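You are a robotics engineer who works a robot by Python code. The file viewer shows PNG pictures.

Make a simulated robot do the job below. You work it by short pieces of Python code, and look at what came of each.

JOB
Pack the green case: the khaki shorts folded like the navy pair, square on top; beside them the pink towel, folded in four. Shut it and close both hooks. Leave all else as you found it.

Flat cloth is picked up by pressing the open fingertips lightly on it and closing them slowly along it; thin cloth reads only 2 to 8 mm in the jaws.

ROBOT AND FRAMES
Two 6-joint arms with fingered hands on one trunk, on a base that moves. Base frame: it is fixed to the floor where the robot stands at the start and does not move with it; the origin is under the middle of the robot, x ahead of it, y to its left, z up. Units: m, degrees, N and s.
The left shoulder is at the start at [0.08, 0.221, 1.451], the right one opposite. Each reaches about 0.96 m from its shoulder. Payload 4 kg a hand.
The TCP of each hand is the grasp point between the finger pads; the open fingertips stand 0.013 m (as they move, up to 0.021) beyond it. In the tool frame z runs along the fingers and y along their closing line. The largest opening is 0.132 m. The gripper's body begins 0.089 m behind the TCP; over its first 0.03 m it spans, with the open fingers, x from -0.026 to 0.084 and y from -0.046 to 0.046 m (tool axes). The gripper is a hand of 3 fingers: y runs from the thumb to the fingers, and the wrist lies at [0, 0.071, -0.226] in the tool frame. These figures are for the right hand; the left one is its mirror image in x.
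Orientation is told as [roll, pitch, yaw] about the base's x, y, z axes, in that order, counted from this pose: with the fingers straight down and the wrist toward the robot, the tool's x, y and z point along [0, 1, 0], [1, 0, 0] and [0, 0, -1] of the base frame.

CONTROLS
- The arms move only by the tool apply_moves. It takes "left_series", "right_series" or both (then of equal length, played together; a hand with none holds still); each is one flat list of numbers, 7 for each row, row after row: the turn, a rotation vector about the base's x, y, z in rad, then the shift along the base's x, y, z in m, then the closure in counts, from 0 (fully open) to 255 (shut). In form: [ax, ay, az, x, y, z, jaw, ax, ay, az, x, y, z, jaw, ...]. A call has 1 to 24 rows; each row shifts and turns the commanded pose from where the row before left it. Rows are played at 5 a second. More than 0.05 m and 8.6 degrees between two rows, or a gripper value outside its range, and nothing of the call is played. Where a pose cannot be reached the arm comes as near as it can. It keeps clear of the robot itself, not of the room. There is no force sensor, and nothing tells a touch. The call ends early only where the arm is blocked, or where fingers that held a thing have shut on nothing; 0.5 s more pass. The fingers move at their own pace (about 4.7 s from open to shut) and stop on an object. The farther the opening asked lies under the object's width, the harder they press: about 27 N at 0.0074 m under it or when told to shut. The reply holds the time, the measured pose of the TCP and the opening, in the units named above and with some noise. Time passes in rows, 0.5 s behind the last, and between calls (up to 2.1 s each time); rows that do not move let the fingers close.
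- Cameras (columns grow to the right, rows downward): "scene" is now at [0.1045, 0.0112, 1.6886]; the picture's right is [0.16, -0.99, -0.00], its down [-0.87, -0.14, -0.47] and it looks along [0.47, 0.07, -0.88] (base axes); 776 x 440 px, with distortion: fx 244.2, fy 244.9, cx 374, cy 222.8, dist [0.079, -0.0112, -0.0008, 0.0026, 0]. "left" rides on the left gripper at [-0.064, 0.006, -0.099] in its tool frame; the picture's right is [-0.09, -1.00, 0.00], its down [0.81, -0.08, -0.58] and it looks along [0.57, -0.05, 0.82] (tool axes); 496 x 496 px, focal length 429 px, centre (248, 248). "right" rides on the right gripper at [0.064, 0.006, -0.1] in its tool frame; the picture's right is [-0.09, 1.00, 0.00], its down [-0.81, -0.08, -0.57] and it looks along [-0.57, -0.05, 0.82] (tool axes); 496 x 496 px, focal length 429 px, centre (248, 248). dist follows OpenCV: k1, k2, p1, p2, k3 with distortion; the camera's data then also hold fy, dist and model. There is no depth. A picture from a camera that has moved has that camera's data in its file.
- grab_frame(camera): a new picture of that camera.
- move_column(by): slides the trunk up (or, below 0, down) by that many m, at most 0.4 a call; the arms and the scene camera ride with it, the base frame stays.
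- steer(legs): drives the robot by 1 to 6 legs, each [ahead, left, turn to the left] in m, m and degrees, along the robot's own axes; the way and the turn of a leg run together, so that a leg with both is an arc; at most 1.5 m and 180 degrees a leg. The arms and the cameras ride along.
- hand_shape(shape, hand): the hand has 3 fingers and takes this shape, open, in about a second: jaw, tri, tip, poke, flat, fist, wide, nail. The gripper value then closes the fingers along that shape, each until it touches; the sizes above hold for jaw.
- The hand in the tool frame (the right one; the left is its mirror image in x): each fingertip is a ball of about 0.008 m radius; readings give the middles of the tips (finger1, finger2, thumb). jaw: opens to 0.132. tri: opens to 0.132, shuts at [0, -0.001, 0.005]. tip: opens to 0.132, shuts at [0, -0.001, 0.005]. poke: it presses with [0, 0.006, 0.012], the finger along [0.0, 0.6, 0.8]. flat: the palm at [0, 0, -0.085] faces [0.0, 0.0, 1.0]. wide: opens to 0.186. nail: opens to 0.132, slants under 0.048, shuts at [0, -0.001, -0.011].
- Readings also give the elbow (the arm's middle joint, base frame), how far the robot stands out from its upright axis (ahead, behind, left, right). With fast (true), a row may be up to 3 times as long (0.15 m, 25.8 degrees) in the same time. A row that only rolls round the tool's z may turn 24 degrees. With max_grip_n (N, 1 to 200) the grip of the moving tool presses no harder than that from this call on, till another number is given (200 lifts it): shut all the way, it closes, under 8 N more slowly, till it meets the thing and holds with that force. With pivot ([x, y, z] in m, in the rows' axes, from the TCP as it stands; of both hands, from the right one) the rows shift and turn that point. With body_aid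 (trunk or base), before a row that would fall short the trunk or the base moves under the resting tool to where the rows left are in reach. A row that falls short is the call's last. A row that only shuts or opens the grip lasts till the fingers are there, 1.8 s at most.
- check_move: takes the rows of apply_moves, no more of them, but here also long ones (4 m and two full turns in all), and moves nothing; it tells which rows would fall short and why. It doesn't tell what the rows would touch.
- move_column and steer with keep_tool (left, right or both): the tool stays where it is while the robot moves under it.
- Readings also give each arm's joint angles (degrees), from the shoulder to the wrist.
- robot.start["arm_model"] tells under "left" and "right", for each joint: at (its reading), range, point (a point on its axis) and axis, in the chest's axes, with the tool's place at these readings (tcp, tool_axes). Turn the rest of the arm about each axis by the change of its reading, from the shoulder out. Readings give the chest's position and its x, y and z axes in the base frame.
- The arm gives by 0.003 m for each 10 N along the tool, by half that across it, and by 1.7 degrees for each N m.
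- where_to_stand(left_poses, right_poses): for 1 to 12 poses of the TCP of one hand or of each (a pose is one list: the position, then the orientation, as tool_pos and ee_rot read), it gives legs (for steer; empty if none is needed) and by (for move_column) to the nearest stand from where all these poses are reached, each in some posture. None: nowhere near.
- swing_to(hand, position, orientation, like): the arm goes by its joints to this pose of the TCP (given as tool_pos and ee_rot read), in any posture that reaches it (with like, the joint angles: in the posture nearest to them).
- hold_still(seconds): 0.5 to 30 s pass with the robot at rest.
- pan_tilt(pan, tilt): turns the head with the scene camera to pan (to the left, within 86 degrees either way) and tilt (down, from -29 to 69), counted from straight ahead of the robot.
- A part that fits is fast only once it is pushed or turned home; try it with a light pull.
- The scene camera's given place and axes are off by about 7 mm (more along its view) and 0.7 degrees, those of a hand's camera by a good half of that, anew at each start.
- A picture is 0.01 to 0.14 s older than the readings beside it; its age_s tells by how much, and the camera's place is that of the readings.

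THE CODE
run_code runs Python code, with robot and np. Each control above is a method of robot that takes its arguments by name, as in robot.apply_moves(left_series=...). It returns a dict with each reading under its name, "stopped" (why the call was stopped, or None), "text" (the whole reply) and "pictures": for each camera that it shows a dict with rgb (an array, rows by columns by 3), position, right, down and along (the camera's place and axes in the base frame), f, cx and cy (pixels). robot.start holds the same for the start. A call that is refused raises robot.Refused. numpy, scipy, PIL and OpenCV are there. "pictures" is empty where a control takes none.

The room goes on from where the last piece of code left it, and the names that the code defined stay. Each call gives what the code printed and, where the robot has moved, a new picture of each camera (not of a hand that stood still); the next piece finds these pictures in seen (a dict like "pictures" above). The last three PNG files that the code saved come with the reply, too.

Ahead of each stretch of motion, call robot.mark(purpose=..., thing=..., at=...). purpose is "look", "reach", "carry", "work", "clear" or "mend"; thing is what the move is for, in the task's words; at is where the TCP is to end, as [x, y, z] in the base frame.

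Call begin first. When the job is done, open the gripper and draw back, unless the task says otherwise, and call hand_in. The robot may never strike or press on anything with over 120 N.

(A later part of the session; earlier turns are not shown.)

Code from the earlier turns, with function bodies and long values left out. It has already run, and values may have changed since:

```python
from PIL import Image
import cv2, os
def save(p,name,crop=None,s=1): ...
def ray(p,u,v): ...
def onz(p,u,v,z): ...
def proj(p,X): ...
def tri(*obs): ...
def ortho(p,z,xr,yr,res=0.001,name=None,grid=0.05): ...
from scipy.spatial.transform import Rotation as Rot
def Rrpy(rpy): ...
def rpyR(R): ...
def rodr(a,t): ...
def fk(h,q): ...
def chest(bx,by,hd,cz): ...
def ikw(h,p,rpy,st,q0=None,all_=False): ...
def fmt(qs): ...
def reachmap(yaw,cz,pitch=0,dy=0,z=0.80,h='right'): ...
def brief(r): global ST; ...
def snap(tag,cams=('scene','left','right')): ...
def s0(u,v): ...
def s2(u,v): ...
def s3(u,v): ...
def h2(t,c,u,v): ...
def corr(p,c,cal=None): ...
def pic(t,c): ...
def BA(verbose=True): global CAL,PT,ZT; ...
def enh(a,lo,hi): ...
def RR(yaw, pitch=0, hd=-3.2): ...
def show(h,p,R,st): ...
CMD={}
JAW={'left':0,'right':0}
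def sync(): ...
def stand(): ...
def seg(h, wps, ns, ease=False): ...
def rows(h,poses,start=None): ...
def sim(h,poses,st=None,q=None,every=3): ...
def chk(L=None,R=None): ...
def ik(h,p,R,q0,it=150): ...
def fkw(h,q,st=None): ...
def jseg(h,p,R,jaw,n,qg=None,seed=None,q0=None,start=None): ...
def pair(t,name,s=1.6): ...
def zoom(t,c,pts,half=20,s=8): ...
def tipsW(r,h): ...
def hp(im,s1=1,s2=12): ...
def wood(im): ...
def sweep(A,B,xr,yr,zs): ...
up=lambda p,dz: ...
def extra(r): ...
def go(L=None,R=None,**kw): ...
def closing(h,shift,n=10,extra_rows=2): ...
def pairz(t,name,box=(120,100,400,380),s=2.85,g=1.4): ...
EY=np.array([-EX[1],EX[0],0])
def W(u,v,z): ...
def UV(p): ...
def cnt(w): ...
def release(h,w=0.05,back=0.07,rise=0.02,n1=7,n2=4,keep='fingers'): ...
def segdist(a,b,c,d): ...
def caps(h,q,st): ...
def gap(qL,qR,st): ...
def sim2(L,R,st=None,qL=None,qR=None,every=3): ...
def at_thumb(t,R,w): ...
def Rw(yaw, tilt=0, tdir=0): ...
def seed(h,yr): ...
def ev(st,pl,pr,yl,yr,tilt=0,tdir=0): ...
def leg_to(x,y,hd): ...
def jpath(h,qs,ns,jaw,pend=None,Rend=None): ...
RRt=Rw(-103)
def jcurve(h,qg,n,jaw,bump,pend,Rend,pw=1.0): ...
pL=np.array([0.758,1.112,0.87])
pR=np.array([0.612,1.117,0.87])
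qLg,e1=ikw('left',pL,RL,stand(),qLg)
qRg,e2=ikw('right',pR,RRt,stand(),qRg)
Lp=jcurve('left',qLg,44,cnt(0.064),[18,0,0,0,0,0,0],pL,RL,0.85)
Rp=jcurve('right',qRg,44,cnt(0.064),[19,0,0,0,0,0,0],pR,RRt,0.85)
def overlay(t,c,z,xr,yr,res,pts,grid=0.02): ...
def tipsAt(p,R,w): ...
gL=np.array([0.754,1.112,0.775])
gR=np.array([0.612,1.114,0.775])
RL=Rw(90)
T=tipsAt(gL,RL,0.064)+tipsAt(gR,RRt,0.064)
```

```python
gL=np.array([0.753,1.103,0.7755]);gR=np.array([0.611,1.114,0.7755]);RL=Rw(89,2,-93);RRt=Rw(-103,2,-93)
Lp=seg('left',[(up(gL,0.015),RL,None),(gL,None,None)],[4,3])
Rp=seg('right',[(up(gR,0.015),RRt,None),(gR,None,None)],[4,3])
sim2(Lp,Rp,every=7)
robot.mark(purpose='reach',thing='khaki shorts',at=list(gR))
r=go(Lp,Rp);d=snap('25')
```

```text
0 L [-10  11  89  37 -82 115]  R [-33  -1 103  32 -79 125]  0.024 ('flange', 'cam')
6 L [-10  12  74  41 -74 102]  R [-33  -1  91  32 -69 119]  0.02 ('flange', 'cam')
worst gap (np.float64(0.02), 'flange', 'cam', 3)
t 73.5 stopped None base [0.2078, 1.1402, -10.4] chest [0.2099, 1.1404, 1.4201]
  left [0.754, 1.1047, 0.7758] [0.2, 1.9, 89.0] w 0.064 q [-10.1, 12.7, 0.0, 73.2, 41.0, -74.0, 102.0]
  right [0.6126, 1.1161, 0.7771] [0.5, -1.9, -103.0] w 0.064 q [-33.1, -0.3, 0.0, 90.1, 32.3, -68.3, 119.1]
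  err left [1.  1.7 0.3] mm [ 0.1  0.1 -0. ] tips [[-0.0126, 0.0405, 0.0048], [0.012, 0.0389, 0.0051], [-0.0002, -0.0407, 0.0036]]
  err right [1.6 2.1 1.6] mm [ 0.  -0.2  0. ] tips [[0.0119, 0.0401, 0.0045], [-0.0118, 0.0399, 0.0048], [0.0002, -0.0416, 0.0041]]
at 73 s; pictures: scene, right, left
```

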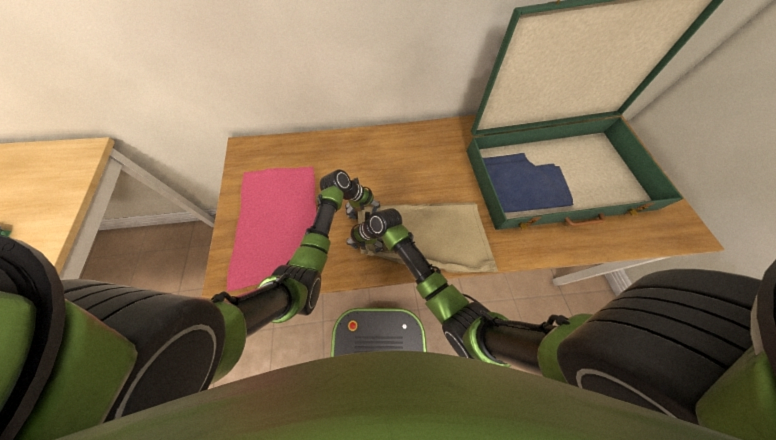

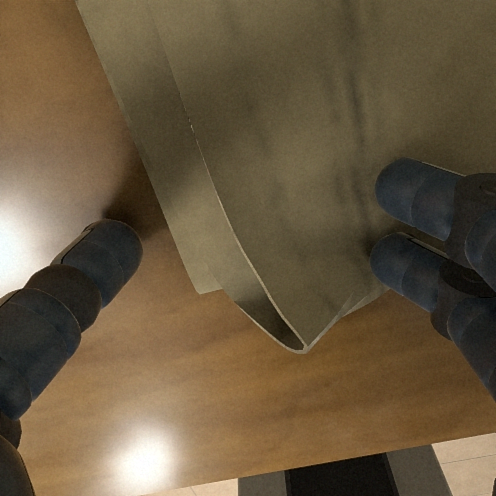

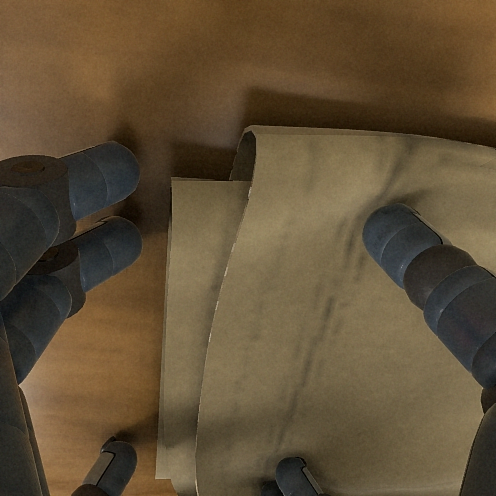

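```python
def scoop(h,shift,dz=-0.001,n=13,extra_rows=2):
    p,R=CMD[h];y=R[:,1]*[1,1,0];y=y/np.linalg.norm(y)
    return seg(h,[(p+y*shift+[0,0,dz],None,255),(None,None,255)],[n,extra_rows])
Lp=scoop('left',-0.026);Rp=scoop('right',0.026)
sim2(Lp,Rp,every=15)
robot.mark(purpose='work',thing='khaki shorts',at=list(Rp[-1][0]))
r=go(Lp,Rp);d=snap('26')
pair('26','a.png')
```

```text
0 L [-11  12  74  41 -74 103]  R [-33  -1  91  32 -69 119]  0.021 ('flange', 'cam')
14 L [-13  14  72  41 -72 104]  R [-30  -3  93  33 -70 116]  0.025 ('flange', 'cam')
worst gap (np.float64(0.021), 'flange', 'cam', 0)
t 76.7 stopped None base [0.2078, 1.1402, -10.4] chest [0.2097, 1.1408, 1.42]
  left [0.7533, 1.079, 0.7744] [0.3, 1.8, 89.0] w 0.0119 q [-13.2, 14.3, 0.0, 70.7, 40.6, -71.5, 103.9]
  right [0.6076, 1.0923, 0.7766] [0.7, -1.6, -103.0] w 0.0123 q [-29.9, -2.5, 0.0, 92.3, 33.5, -69.8, 116.0]
  err left [ 0.8  2.  -0.1] mm [ 0.2  0.2 -0. ] tips [[-0.012, 0.0084, 0.0035], [0.012, 0.0102, 0.0031], [0.0002, -0.005, -0.0015]]
  err right [2.5 3.6 2.1] mm [ 0.3 -0.4  0. ] tips [[0.0124, 0.0089, 0.0021], [-0.0118, 0.0102, 0.0034], [0.0002, -0.0067, -0.0001]]
at 77 s; pictures: scene, right, left, a.png
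```

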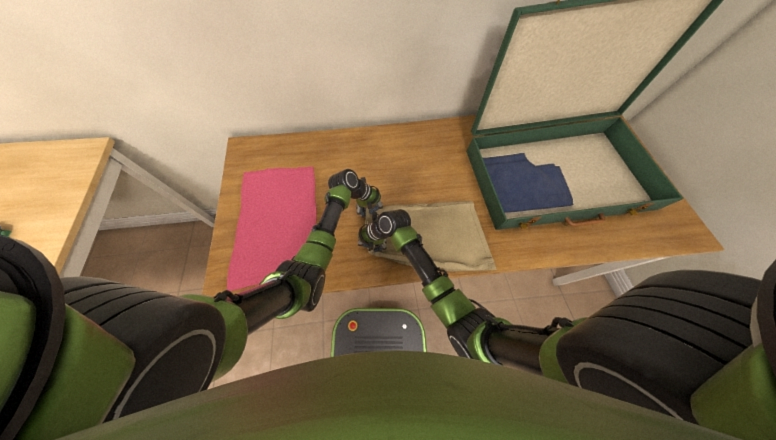

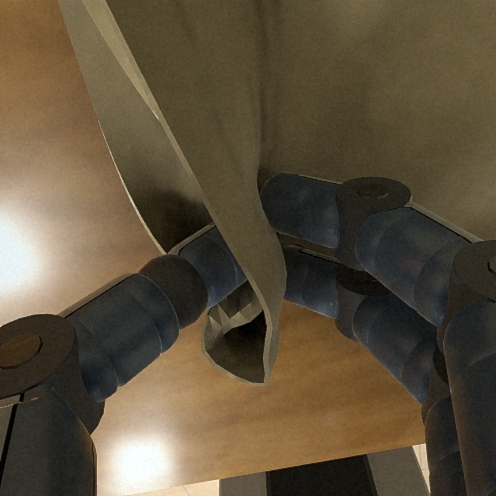

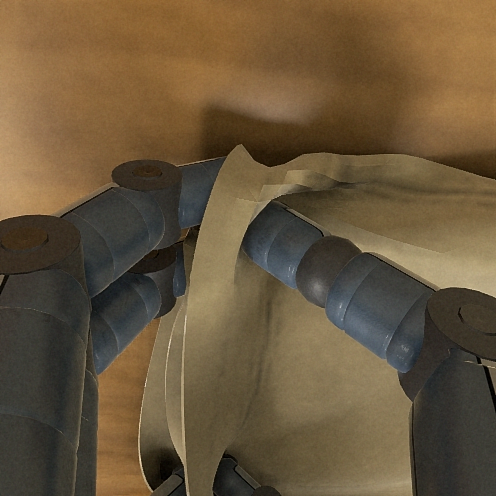

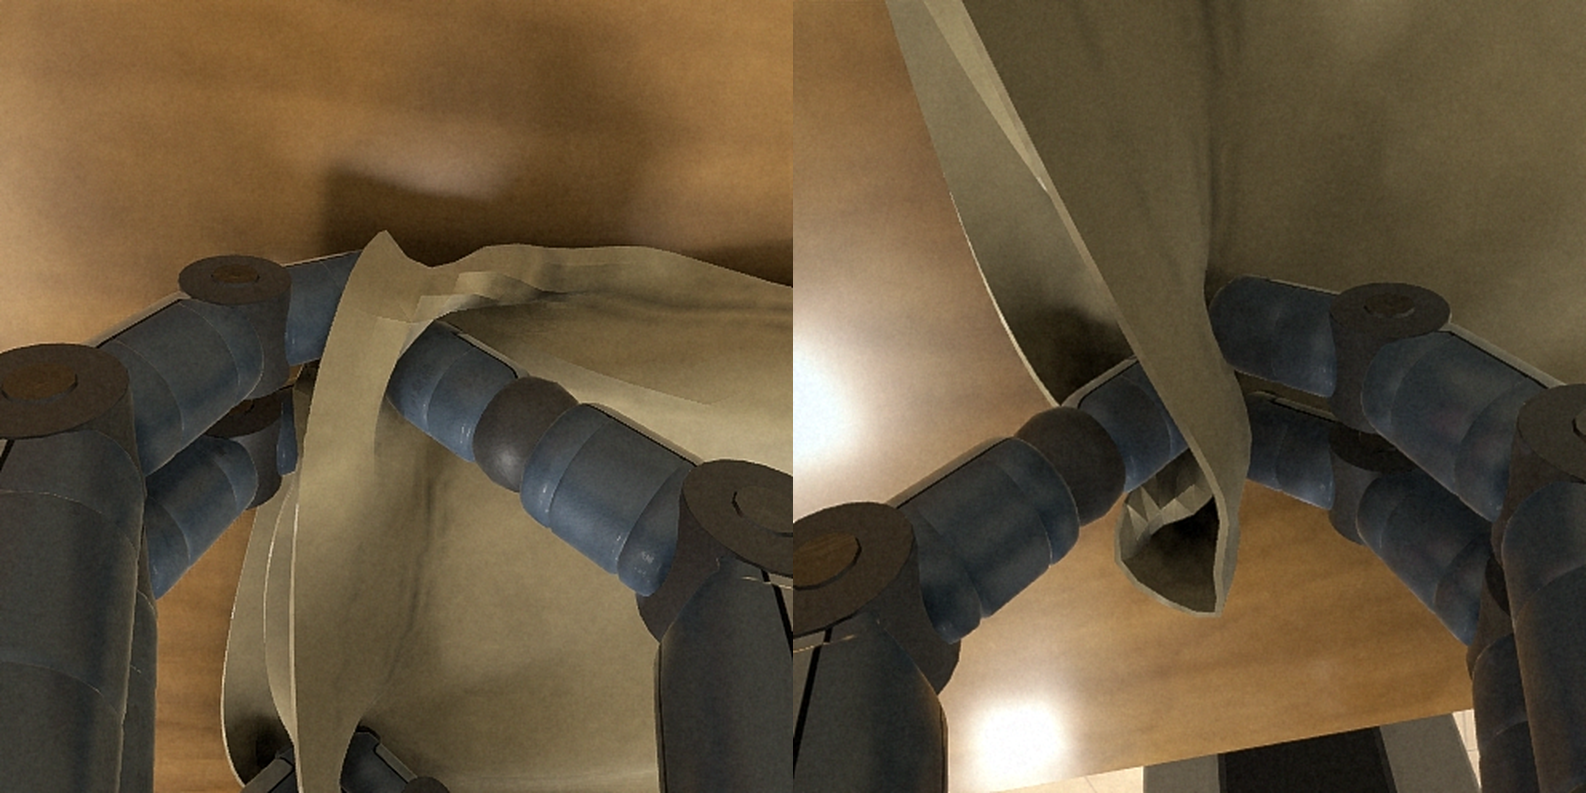

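```python
for h in ('left','right'): CMD[h]=(CMD[h][0]+[0.001,0.002,0],CMD[h][1])
Lp=seg('left',[(CMD['left'][0]+EY*0.02+[0,0,0.05],Rw(92),None)],[5])
Rp=seg('right',[(CMD['right'][0]+EY*0.02+[0,0,0.05],Rw(-103),None)],[5])
robot.mark(purpose='work',thing='khaki shorts',at=list(Rp[-1][0]))
r=go(Lp,Rp);d=snap('27')
pair('27','a.png')
save(d['scene'],'b.png',(310,150,520,290),7)
```

```text
t 78.4 stopped None base [0.2078, 1.1402, -10.4] chest [0.2103, 1.1401, 1.4199]
  left [0.754, 1.0983, 0.823] [0.2, 0.0, 92.1] w 0.0115 q [-11.9, 11.9, 0.0, 82.6, 36.8, -78.2, 112.0]
  right [0.6075, 1.1109, 0.8237] [0.2, 0.2, -103.0] w 0.0112 q [-31.6, -2.3, 0.0, 99.6, 33.4, -74.6, 121.6]
  err left [-0.7 -0.7 -1.5] mm [-0.   0.2  0.1] tips [[-0.012, 0.0084, 0.0035], [0.012, 0.0102, 0.0031], [0.0002, -0.005, -0.0015]]
  err right [ 0.2  0.3 -0.8] mm [ 0.1 -0.2 -0. ] tips [[0.0124, 0.0089, 0.0021], [-0.0118, 0.0102, 0.0034], [-0.0005, -0.0062, -0.0005]]
at 79 s; pictures: scene, right, left, a.png, b.png
```

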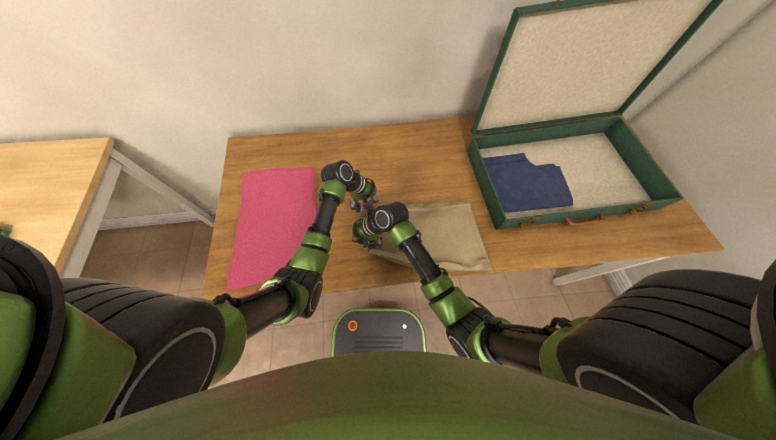

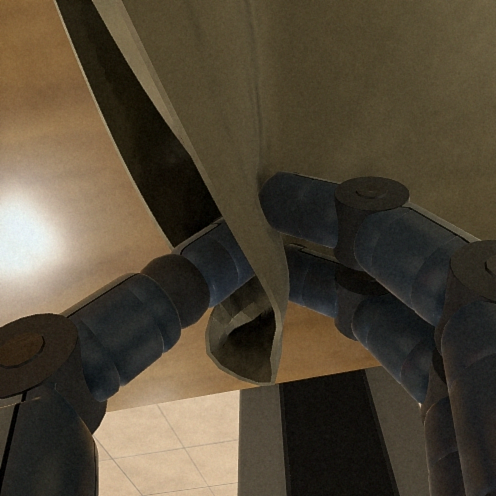

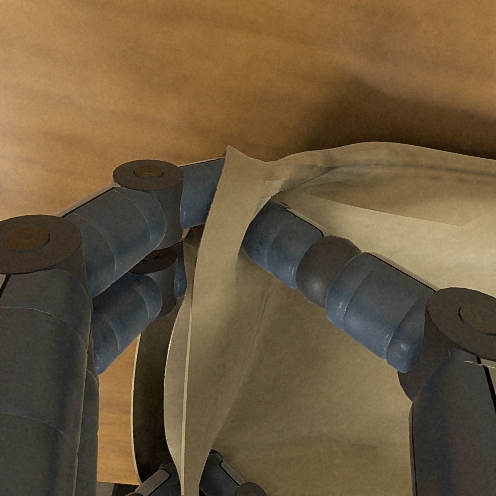

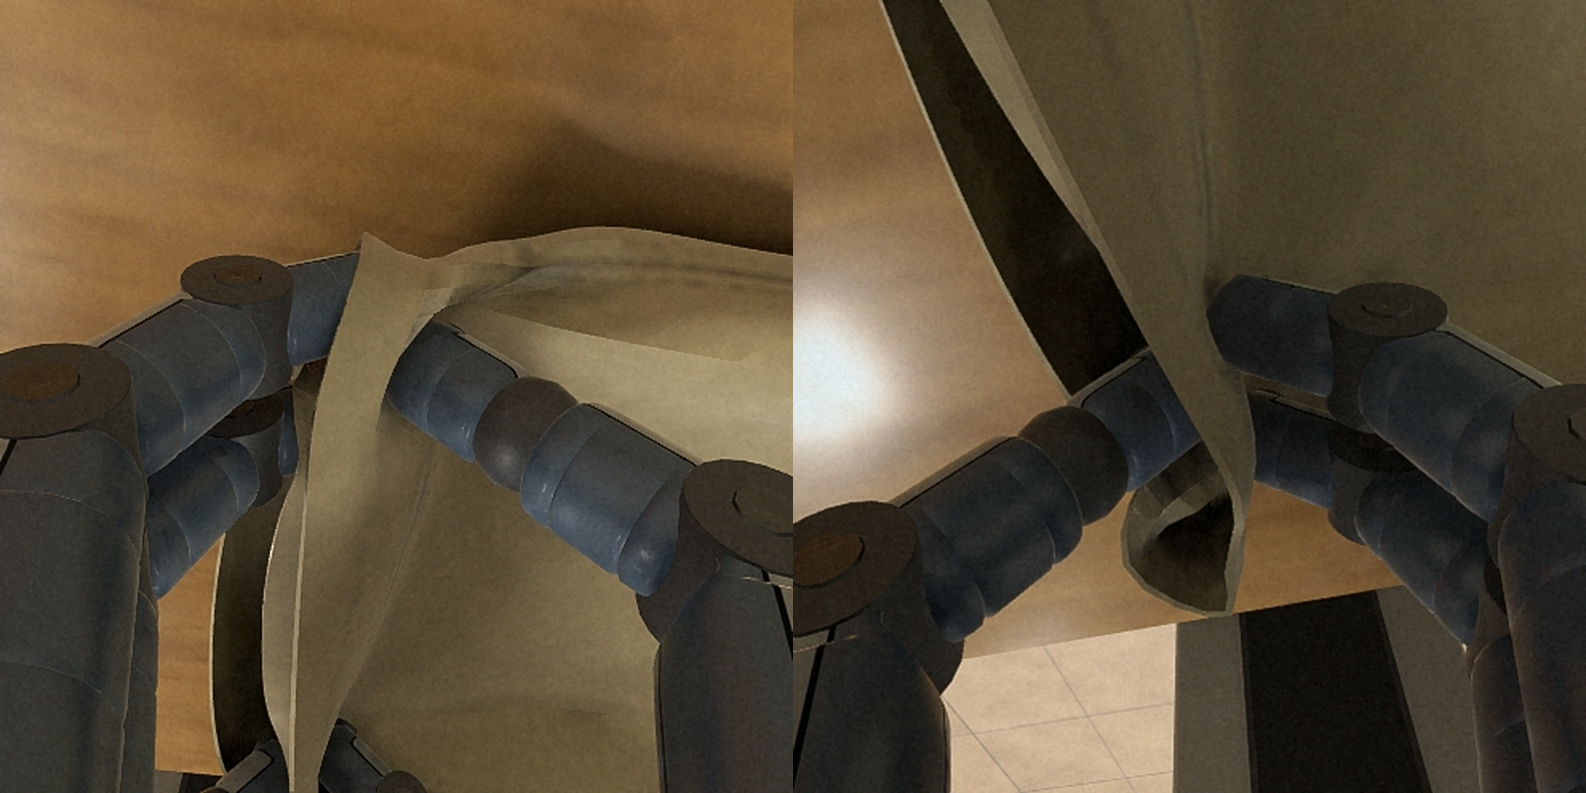

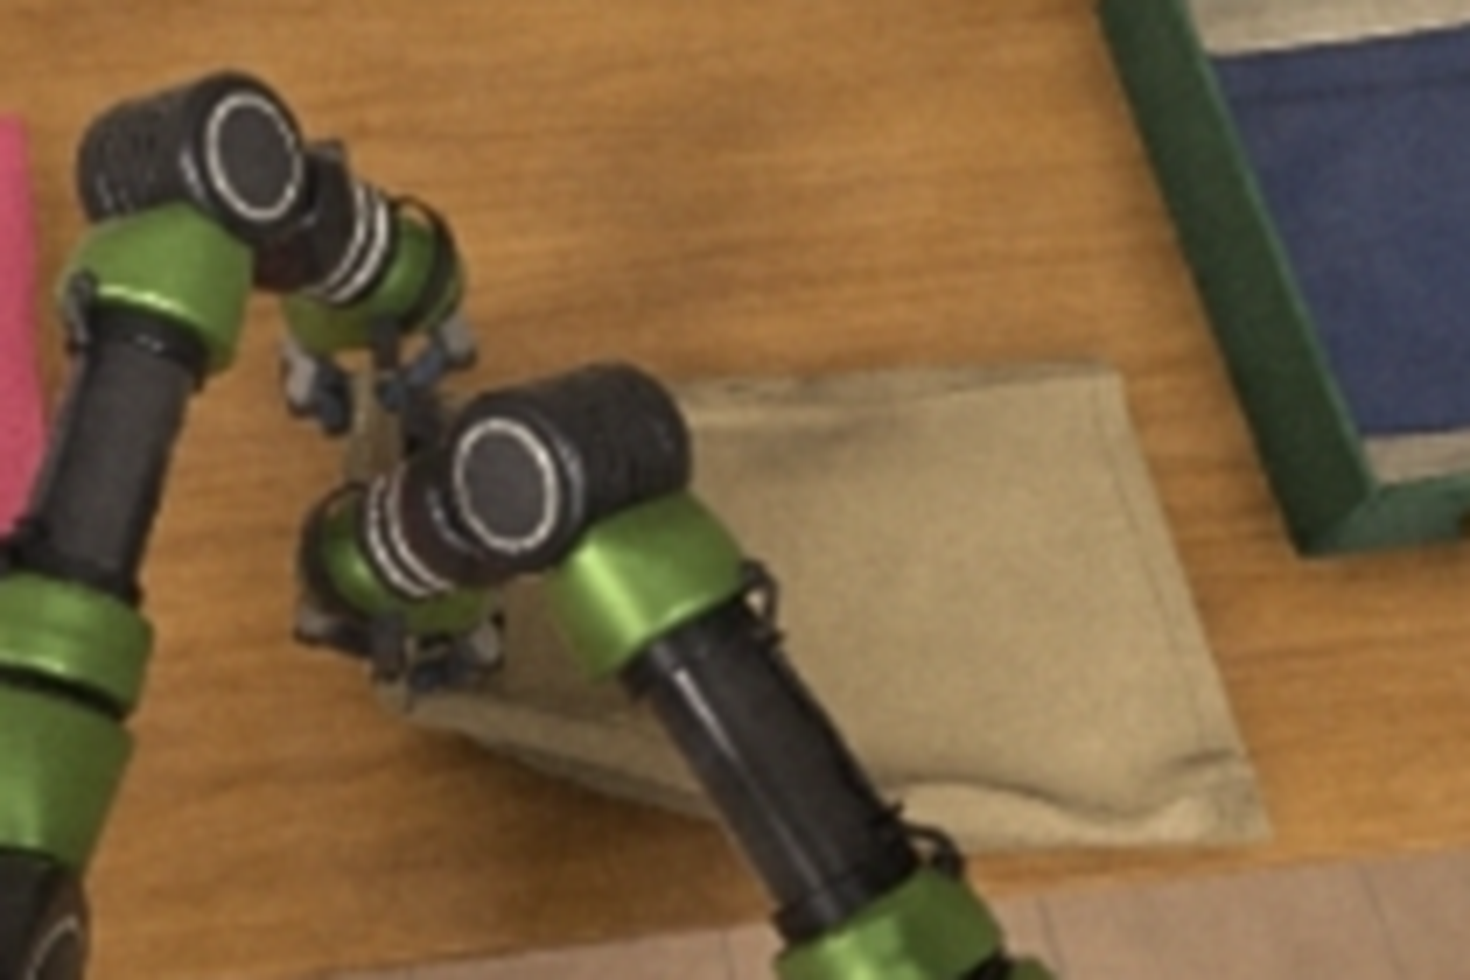

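```python
S=pic('27','scene')
hemF=onz(S,310+1120/7,150+372/7,0.772);hemN=onz(S,310+1268/7,150+838/7,0.768);print(UV(hemF),UV(hemN))
uL,vL,_=UV(CMD['left'][0]);uR,vR,_=UV(CMD['right'][0]);print(uL,vL,uR,vR)
vh=UV(hemF)[1]+0.03; vf=vh+0.21; print(vh,vf)
def both(wps,ns):
    return (seg('left',[(W(uL,v,z),Rw(93,t,87),None) for v,z,t in wps],ns),seg('right',[(W(uR,v+0.003,z),Rw(-103,t,87),None) for v,z,t in wps],ns))
Lp,Rp=both([(vL+0.03,0.835,0),(vL-0.005,0.90,0),(vf+0.088,0.962,0)],[3,4,5])
sim2(Lp,Rp,every=4)
robot.mark(purpose='work',thing='khaki shorts',at=list(W(uR,vh+0.016,0.805)))
r=go(Lp,Rp);d=snap('28')
ortho(pic('28','scene'),0.772,(0.38,0.9),(0.5,1.25),0.0005,'a.png',0.05);
```

```text
[-0.039 -0.212  0.772] [-0.308 -0.211  0.768]
-0.031250910998331535 0.21255972341842813 -0.1790702890022269 0.21597658878797021
-0.1823377771766474 0.027662222823352595
0 L [-11  11  85  37 -80 112]  R [-33  -2 100  33 -75 124]  0.025 ('flange', 'cam')
4 L [-10  11  91  36 -85 116]  R [-34  -1 106  32 -80 128]  0.026 ('flange', 'cam')
8 L [-17  16  95  34 -88 126]  R [-26  -2 117  35 -93 127]  0.026 ('flange', 'cam')
11 L [-23  21  94  31 -89 133]  R [ -17   -2  123   38 -103  124]  0.026 ('flange', 'cam')
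worst gap (np.float64(0.025), 'flange', 'cam', 0)
t 81.5 stopped None base [0.2078, 1.1402, -10.4] chest [0.2105, 1.1392, 1.4199]
  left [0.7492, 1.0014, 0.9605] [0.3, -0.2, 93.2] w 0.0115 q [-22.6, 21.1, 0.0, 92.8, 31.3, -88.2, 132.5]
  right [0.6021, 1.0132, 0.9614] [0.2, 0.4, -102.9] w 0.0112 q [-16.4, -1.9, 0.0, 122.9, 38.6, -102.0, 123.7]
  err left [-0.1 -0.8 -1.5] mm [0.2 0.3 0.2] tips [[-0.012, 0.0084, 0.0035], [0.012, 0.0102, 0.0031], [0.0002, -0.005, -0.0015]]
  err right [ 0.3 -0.3 -0.6] mm [ 0.3 -0.3  0.1] tips [[0.0124, 0.0089, 0.0021], [-0.0118, 0.0102, 0.0034], [-0.0005, -0.0062, -0.0005]]
at 82 s; pictures: scene, right, left, a.png
```

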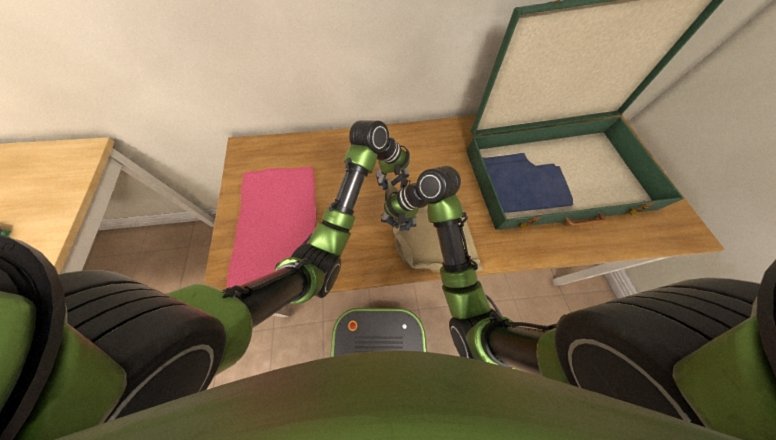

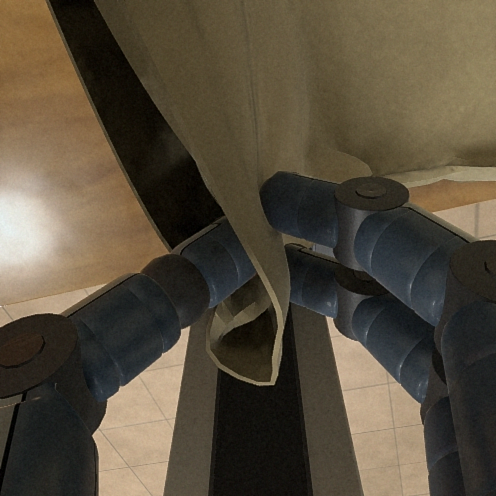

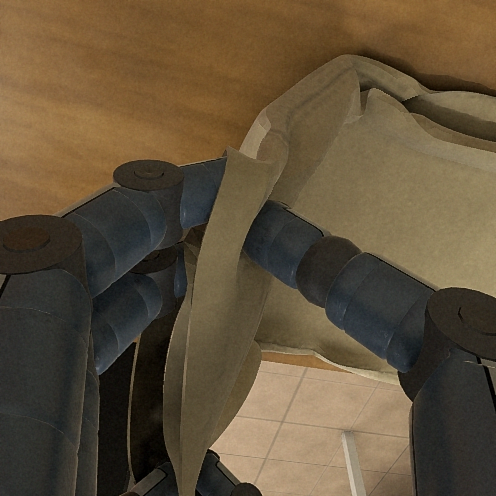

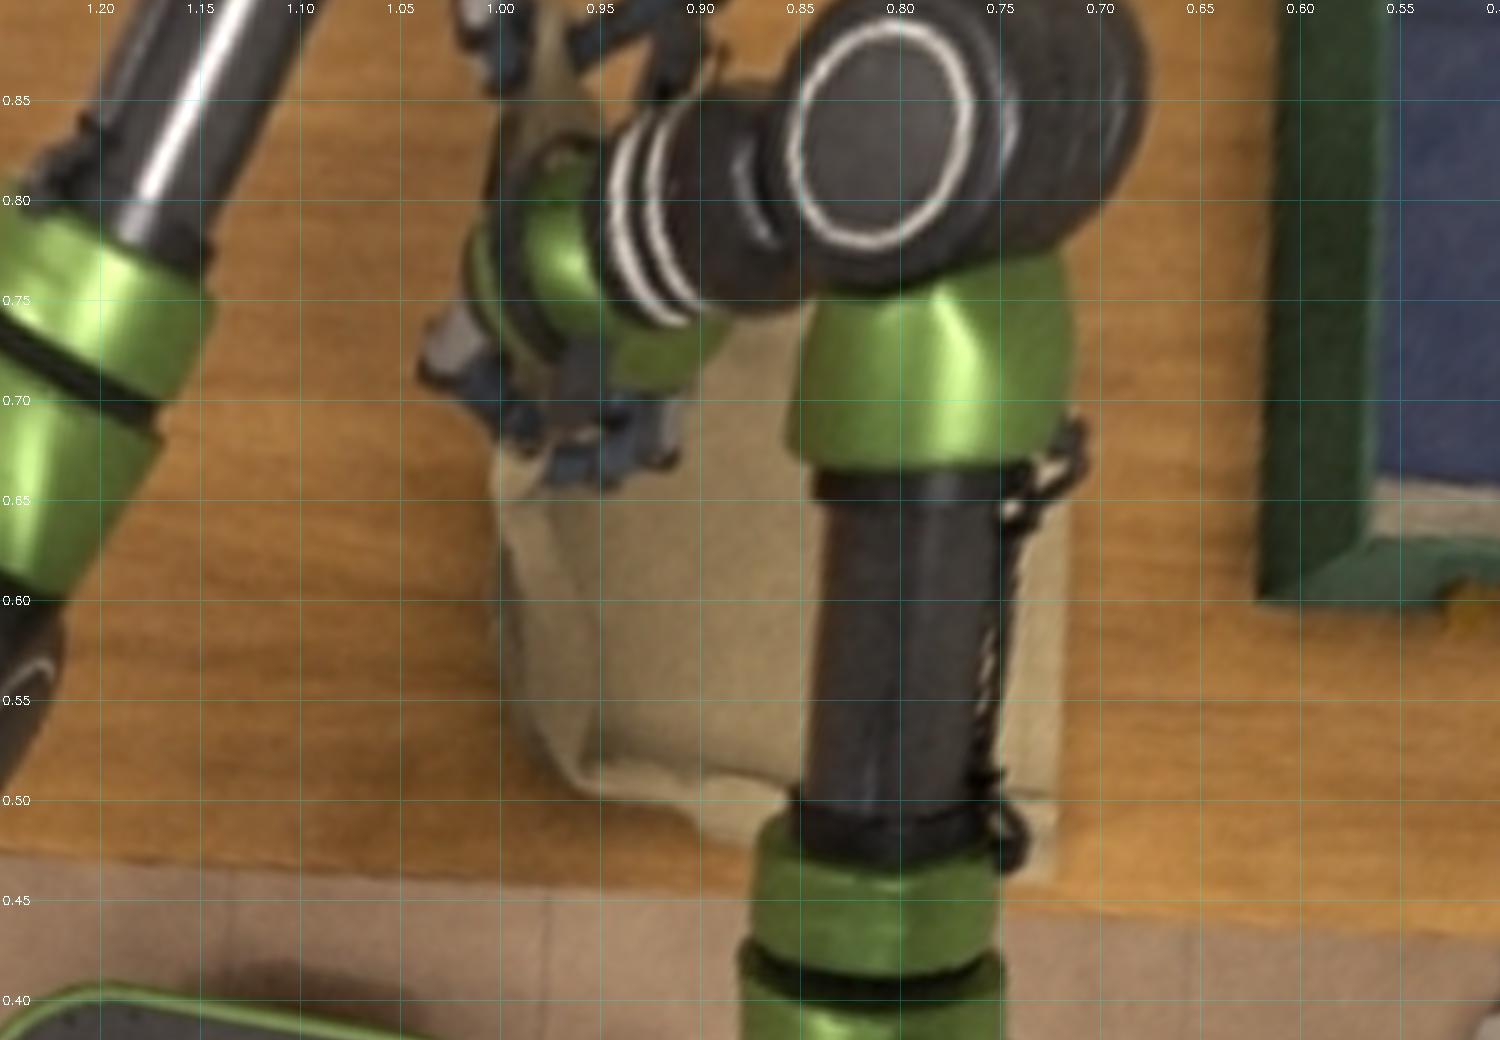

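```python
b=ST['robot x, y, heading'];t=np.array([b[0],b[1],0])-EY*0.172
r=robot.steer(legs=[leg_to(t[0],t[1],b[2])]);brief(r);print(extra(r));sync();d=snap('29')
print(UV(CMD['left'][0]),UV(CMD['right'][0]))
ortho(pic('29','scene'),0.772,(0.38,0.9),(0.5,1.25),0.0005,'a.png',0.05);
vh=-0.179
Lp,Rp=both([(vh+0.075,0.895,10),(vh+0.018,0.812,22)],[4,5])
sim2(Lp,Rp,every=2);chk(Lp,Rp)
```

```text
t 83.9 stopped None base [0.1979, 0.9667, -10.3] chest [0.2012, 0.9655, 1.4199]
  left [0.7402, 0.8288, 0.9605] [0.3, -0.2, 93.3] w 0.0115 q [-22.6, 21.1, 0.0, 92.8, 31.3, -88.1, 132.5]
  right [0.5932, 0.8399, 0.9615] [0.2, 0.3, -102.8] w 0.0112 q [-16.3, -1.9, 0.0, 122.9, 38.6, -102.2, 123.7]
[]
[-0.031 -0.058  0.961] [-0.178 -0.055  0.962]
0 L [-25  22  89  29 -87 133]  R [ -13   -3  121   42 -101  120]  0.026 ('flange', 'cam')
2 L [-29  25  80  23 -82 133]  R [ -6  -6 116  48 -99 112]  0.026 ('flange', 'cam')
4 L [-32  29  69  19 -77 134]  R [  1  -6 110  53 -99 103]  0.026 ('flange', 'cam')
6 L [-35  35  54  15 -70 135]  R [   8   -6  102   58 -100   95]  0.026 ('flange', 'cam')
8 L [-38  48  24  11 -56 136]  R [  14   -3   92   61 -101   87]  0.026 ('flange', 'cam')
worst gap (np.float64(0.026), 'flange', 'cam', 0)
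every row is in reach
left fingertips at the last pose, as now bent (base frame): [[0.746, 0.738, 0.813], [0.722, 0.738, 0.813], [0.734, 0.723, 0.811]]
right fingertips at the last pose, as now bent (base frame): [[0.596, 0.73, 0.805], [0.573, 0.734, 0.806], [0.588, 0.745, 0.814]]
at 84 s; pictures: scene, right, left, a.png
```

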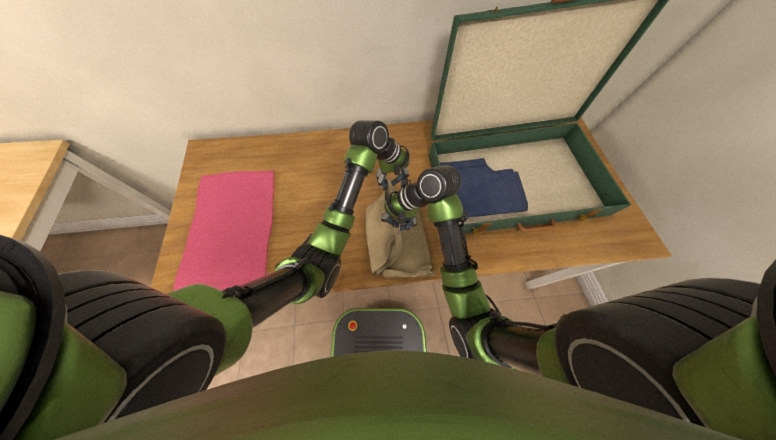

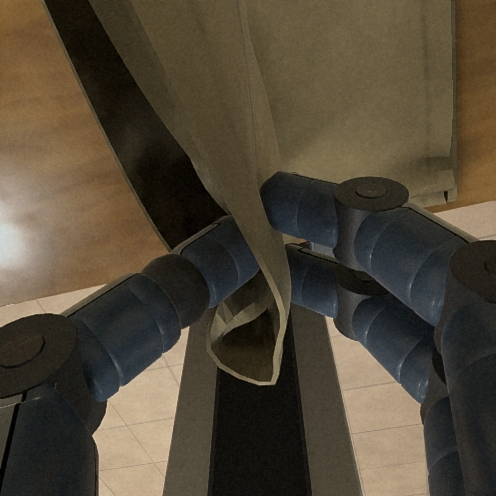

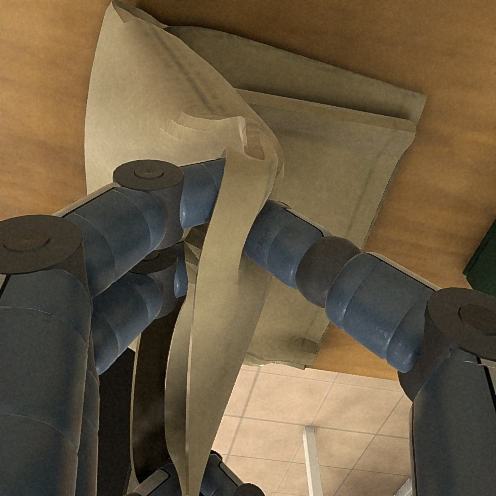

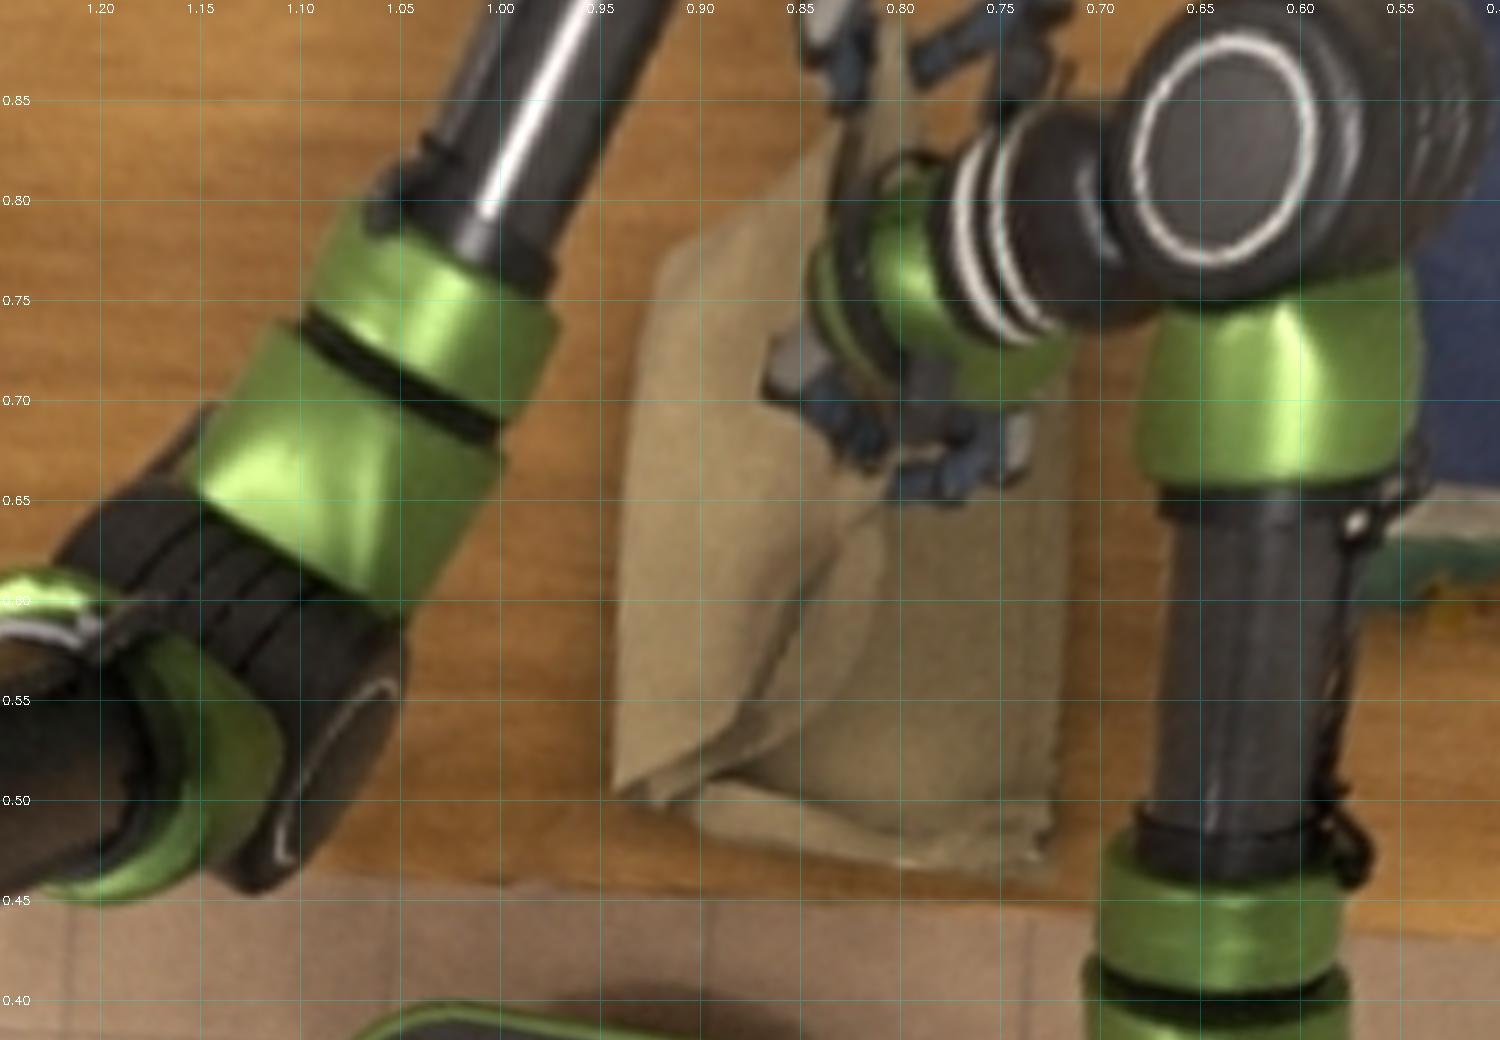

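```python
wps=[(vh+0.072,0.893,0.5),(vh+0.016,0.81,1)]
Lp=seg('left',[(W(uL,v,z),Rw(93+7*t,15*t,87),None) for v,z,t in wps],[4,5])
Rp=seg('right',[(W(uR,v+0.002,z),Rw(-103,22*t,87),None) for v,z,t in wps],[4,5])
sim2(Lp,Rp,every=8)
robot.mark(purpose='work',thing='khaki shorts',at=list(Rp[-1][0]))
r=go(Lp,Rp);d=snap('30')
ortho(pic('30','scene'),0.78,(0.38,0.9),(0.5,1.25),0.0005,'a.png',0.05);
```

```text
0 L [-25  22  90  29 -86 133]  R [ -13   -4  121   42 -101  120]  0.026 ('flange', 'cam')
8 L [-37  38  41  13 -57 141]  R [  14   -3   92   61 -102   86]  0.031 ('flange', 'cam')
worst gap (np.float64(0.026), 'flange', 'cam', 0)
t 86.9 stopped None base [0.1979, 0.9669, -10.3] chest [0.2009, 0.9666, 1.4199]
  left [0.7333, 0.7254, 0.8097] [-3.3, -14.9, 100.5] w 0.0112 q [-37.2, 38.8, 0.0, 39.8, 13.0, -56.2, 141.3]
  right [0.5865, 0.7359, 0.8108] [-3.7, 21.9, -103.7] w 0.0109 q [14.2, -3.2, 0.0, 91.4, 60.9, -101.4, 85.5]
  err left [-0.4  1.4 -0.3] mm [0.3 0.2 0.1] tips [[-0.012, 0.0084, 0.0035], [0.012, 0.0102, 0.0031], [0.0002, -0.0037, -0.0001]]
  err right [0.3 1.7 0.8] mm [ 0.2 -0.3 -0. ] tips [[0.0124, 0.0089, 0.0021], [-0.0121, 0.0092, 0.0035], [-0.0005, -0.0062, -0.0005]]
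at 87 s; pictures: scene, right, left, a.png
```

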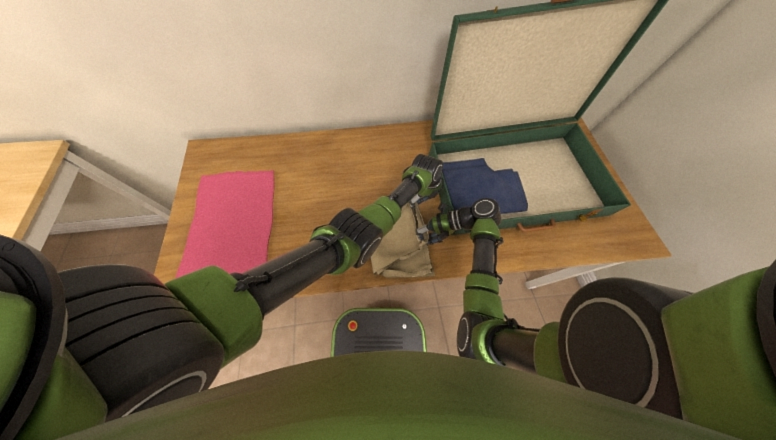

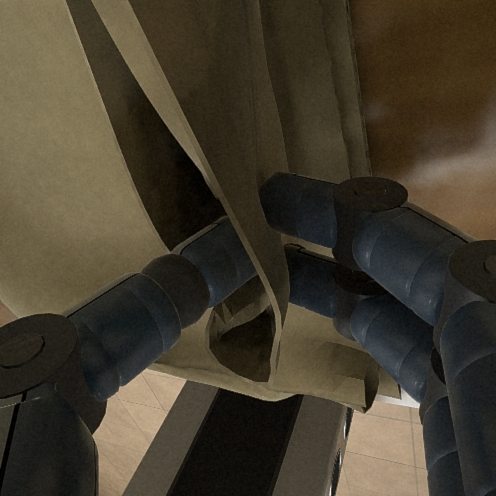

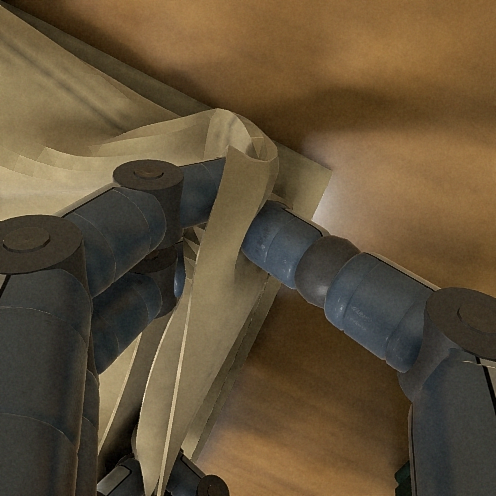

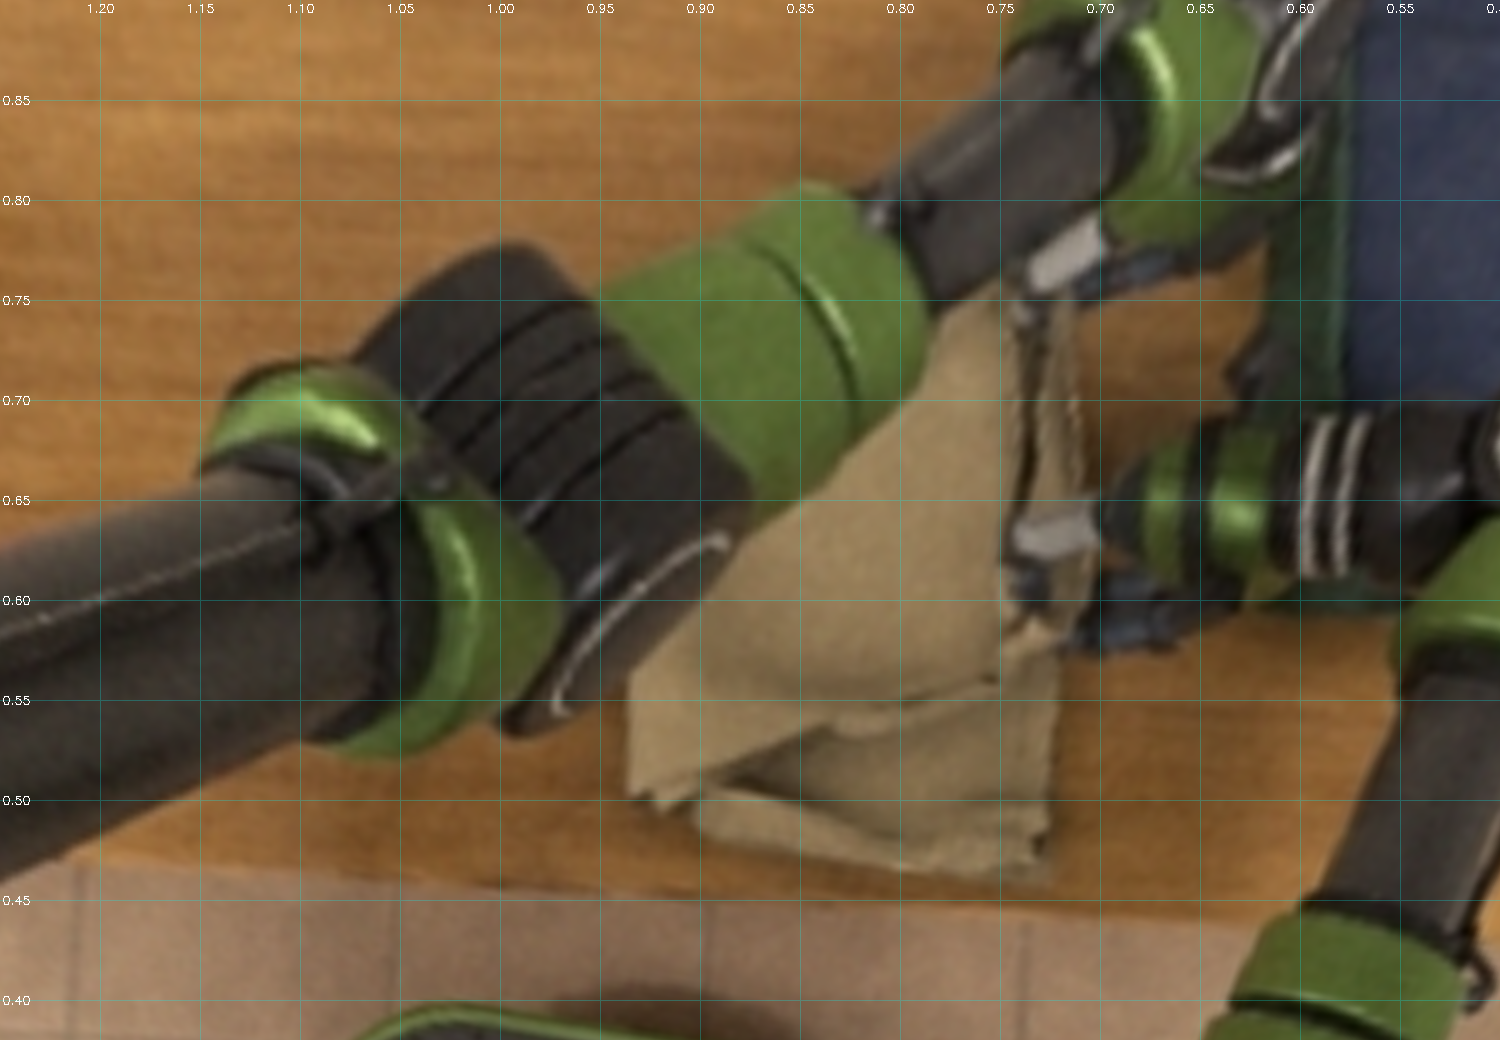

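```python
JAW['left']=JAW['right']=cnt(0.011)
def rel2(h):
    p,R=CMD[h]
    return seg(h,[(p-EY*0.022+[0,0,0.008],None,cnt(0.046)),(p-EY*0.036+[0,0,0.035],None,cnt(0.06)),(p-EY*0.03+[0,0,0.09],None,cnt(0.064))],[7,3,3])
Lp=rel2('left');Rp=rel2('right')
sim2(Lp,Rp,every=3)
robot.mark(purpose='clear',thing='khaki shorts',at=list(Rp[-1][0]))
r=go(Lp,Rp);d=snap('31')
ortho(pic('31','scene'),0.78,(0.38,0.9),(0.5,1.25),0.0005,'a.png',0.05);
```

```text
0 L [-37  39  40  13 -57 142]  R [  15   -3   92   61 -102   86]  0.031 ('flange', 'cam')
3 L [-38  40  38  13 -56 142]  R [  16   -3   92   61 -104   86]  0.031 ('flange', 'cam')
6 L [-39  42  35  13 -54 143]  R [  17   -2   92   61 -105   86]  0.031 ('flange', 'cam')
9 L [-40  43  38  12 -58 145]  R [  19   -1   96   62 -109   89]  0.031 ('flange', 'cam')
12 L [-39  40  54  11 -70 147]  R [  19   -1  105   65 -112   98]  0.031 ('flange', 'cam')
worst gap (np.float64(0.031), 'flange', 'cam', 0)
t 91.2 stopped None base [0.1979, 0.9669, -10.3] chest [0.2011, 0.9661, 1.4199]
  left [0.7324, 0.6959, 0.8999] [-3.3, -14.7, 100.5] w 0.063 q [-39.1, 39.8, 0.0, 53.4, 10.8, -69.9, 146.7]
  right [0.5842, 0.7065, 0.9001] [-3.8, 21.8, -103.8] w 0.064 q [18.4, -1.7, 0.0, 104.7, 64.6, -112.0, 97.3]
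  err left [ 0.4  1.9 -0.1] mm [0.1 0.2 0.1] tips [[-0.0123, 0.04, 0.0047], [0.0123, 0.0399, 0.0048], [-0.0004, -0.04, 0.0054]]
  err right [-0.3  2.2  0.1] mm [ 0.1 -0.2 -0.1] tips [[0.0121, 0.0396, 0.0045], [-0.0128, 0.0394, 0.0042], [0.0005, -0.041, 0.0041]]
at 91 s; pictures: scene, right, left, a.png
```

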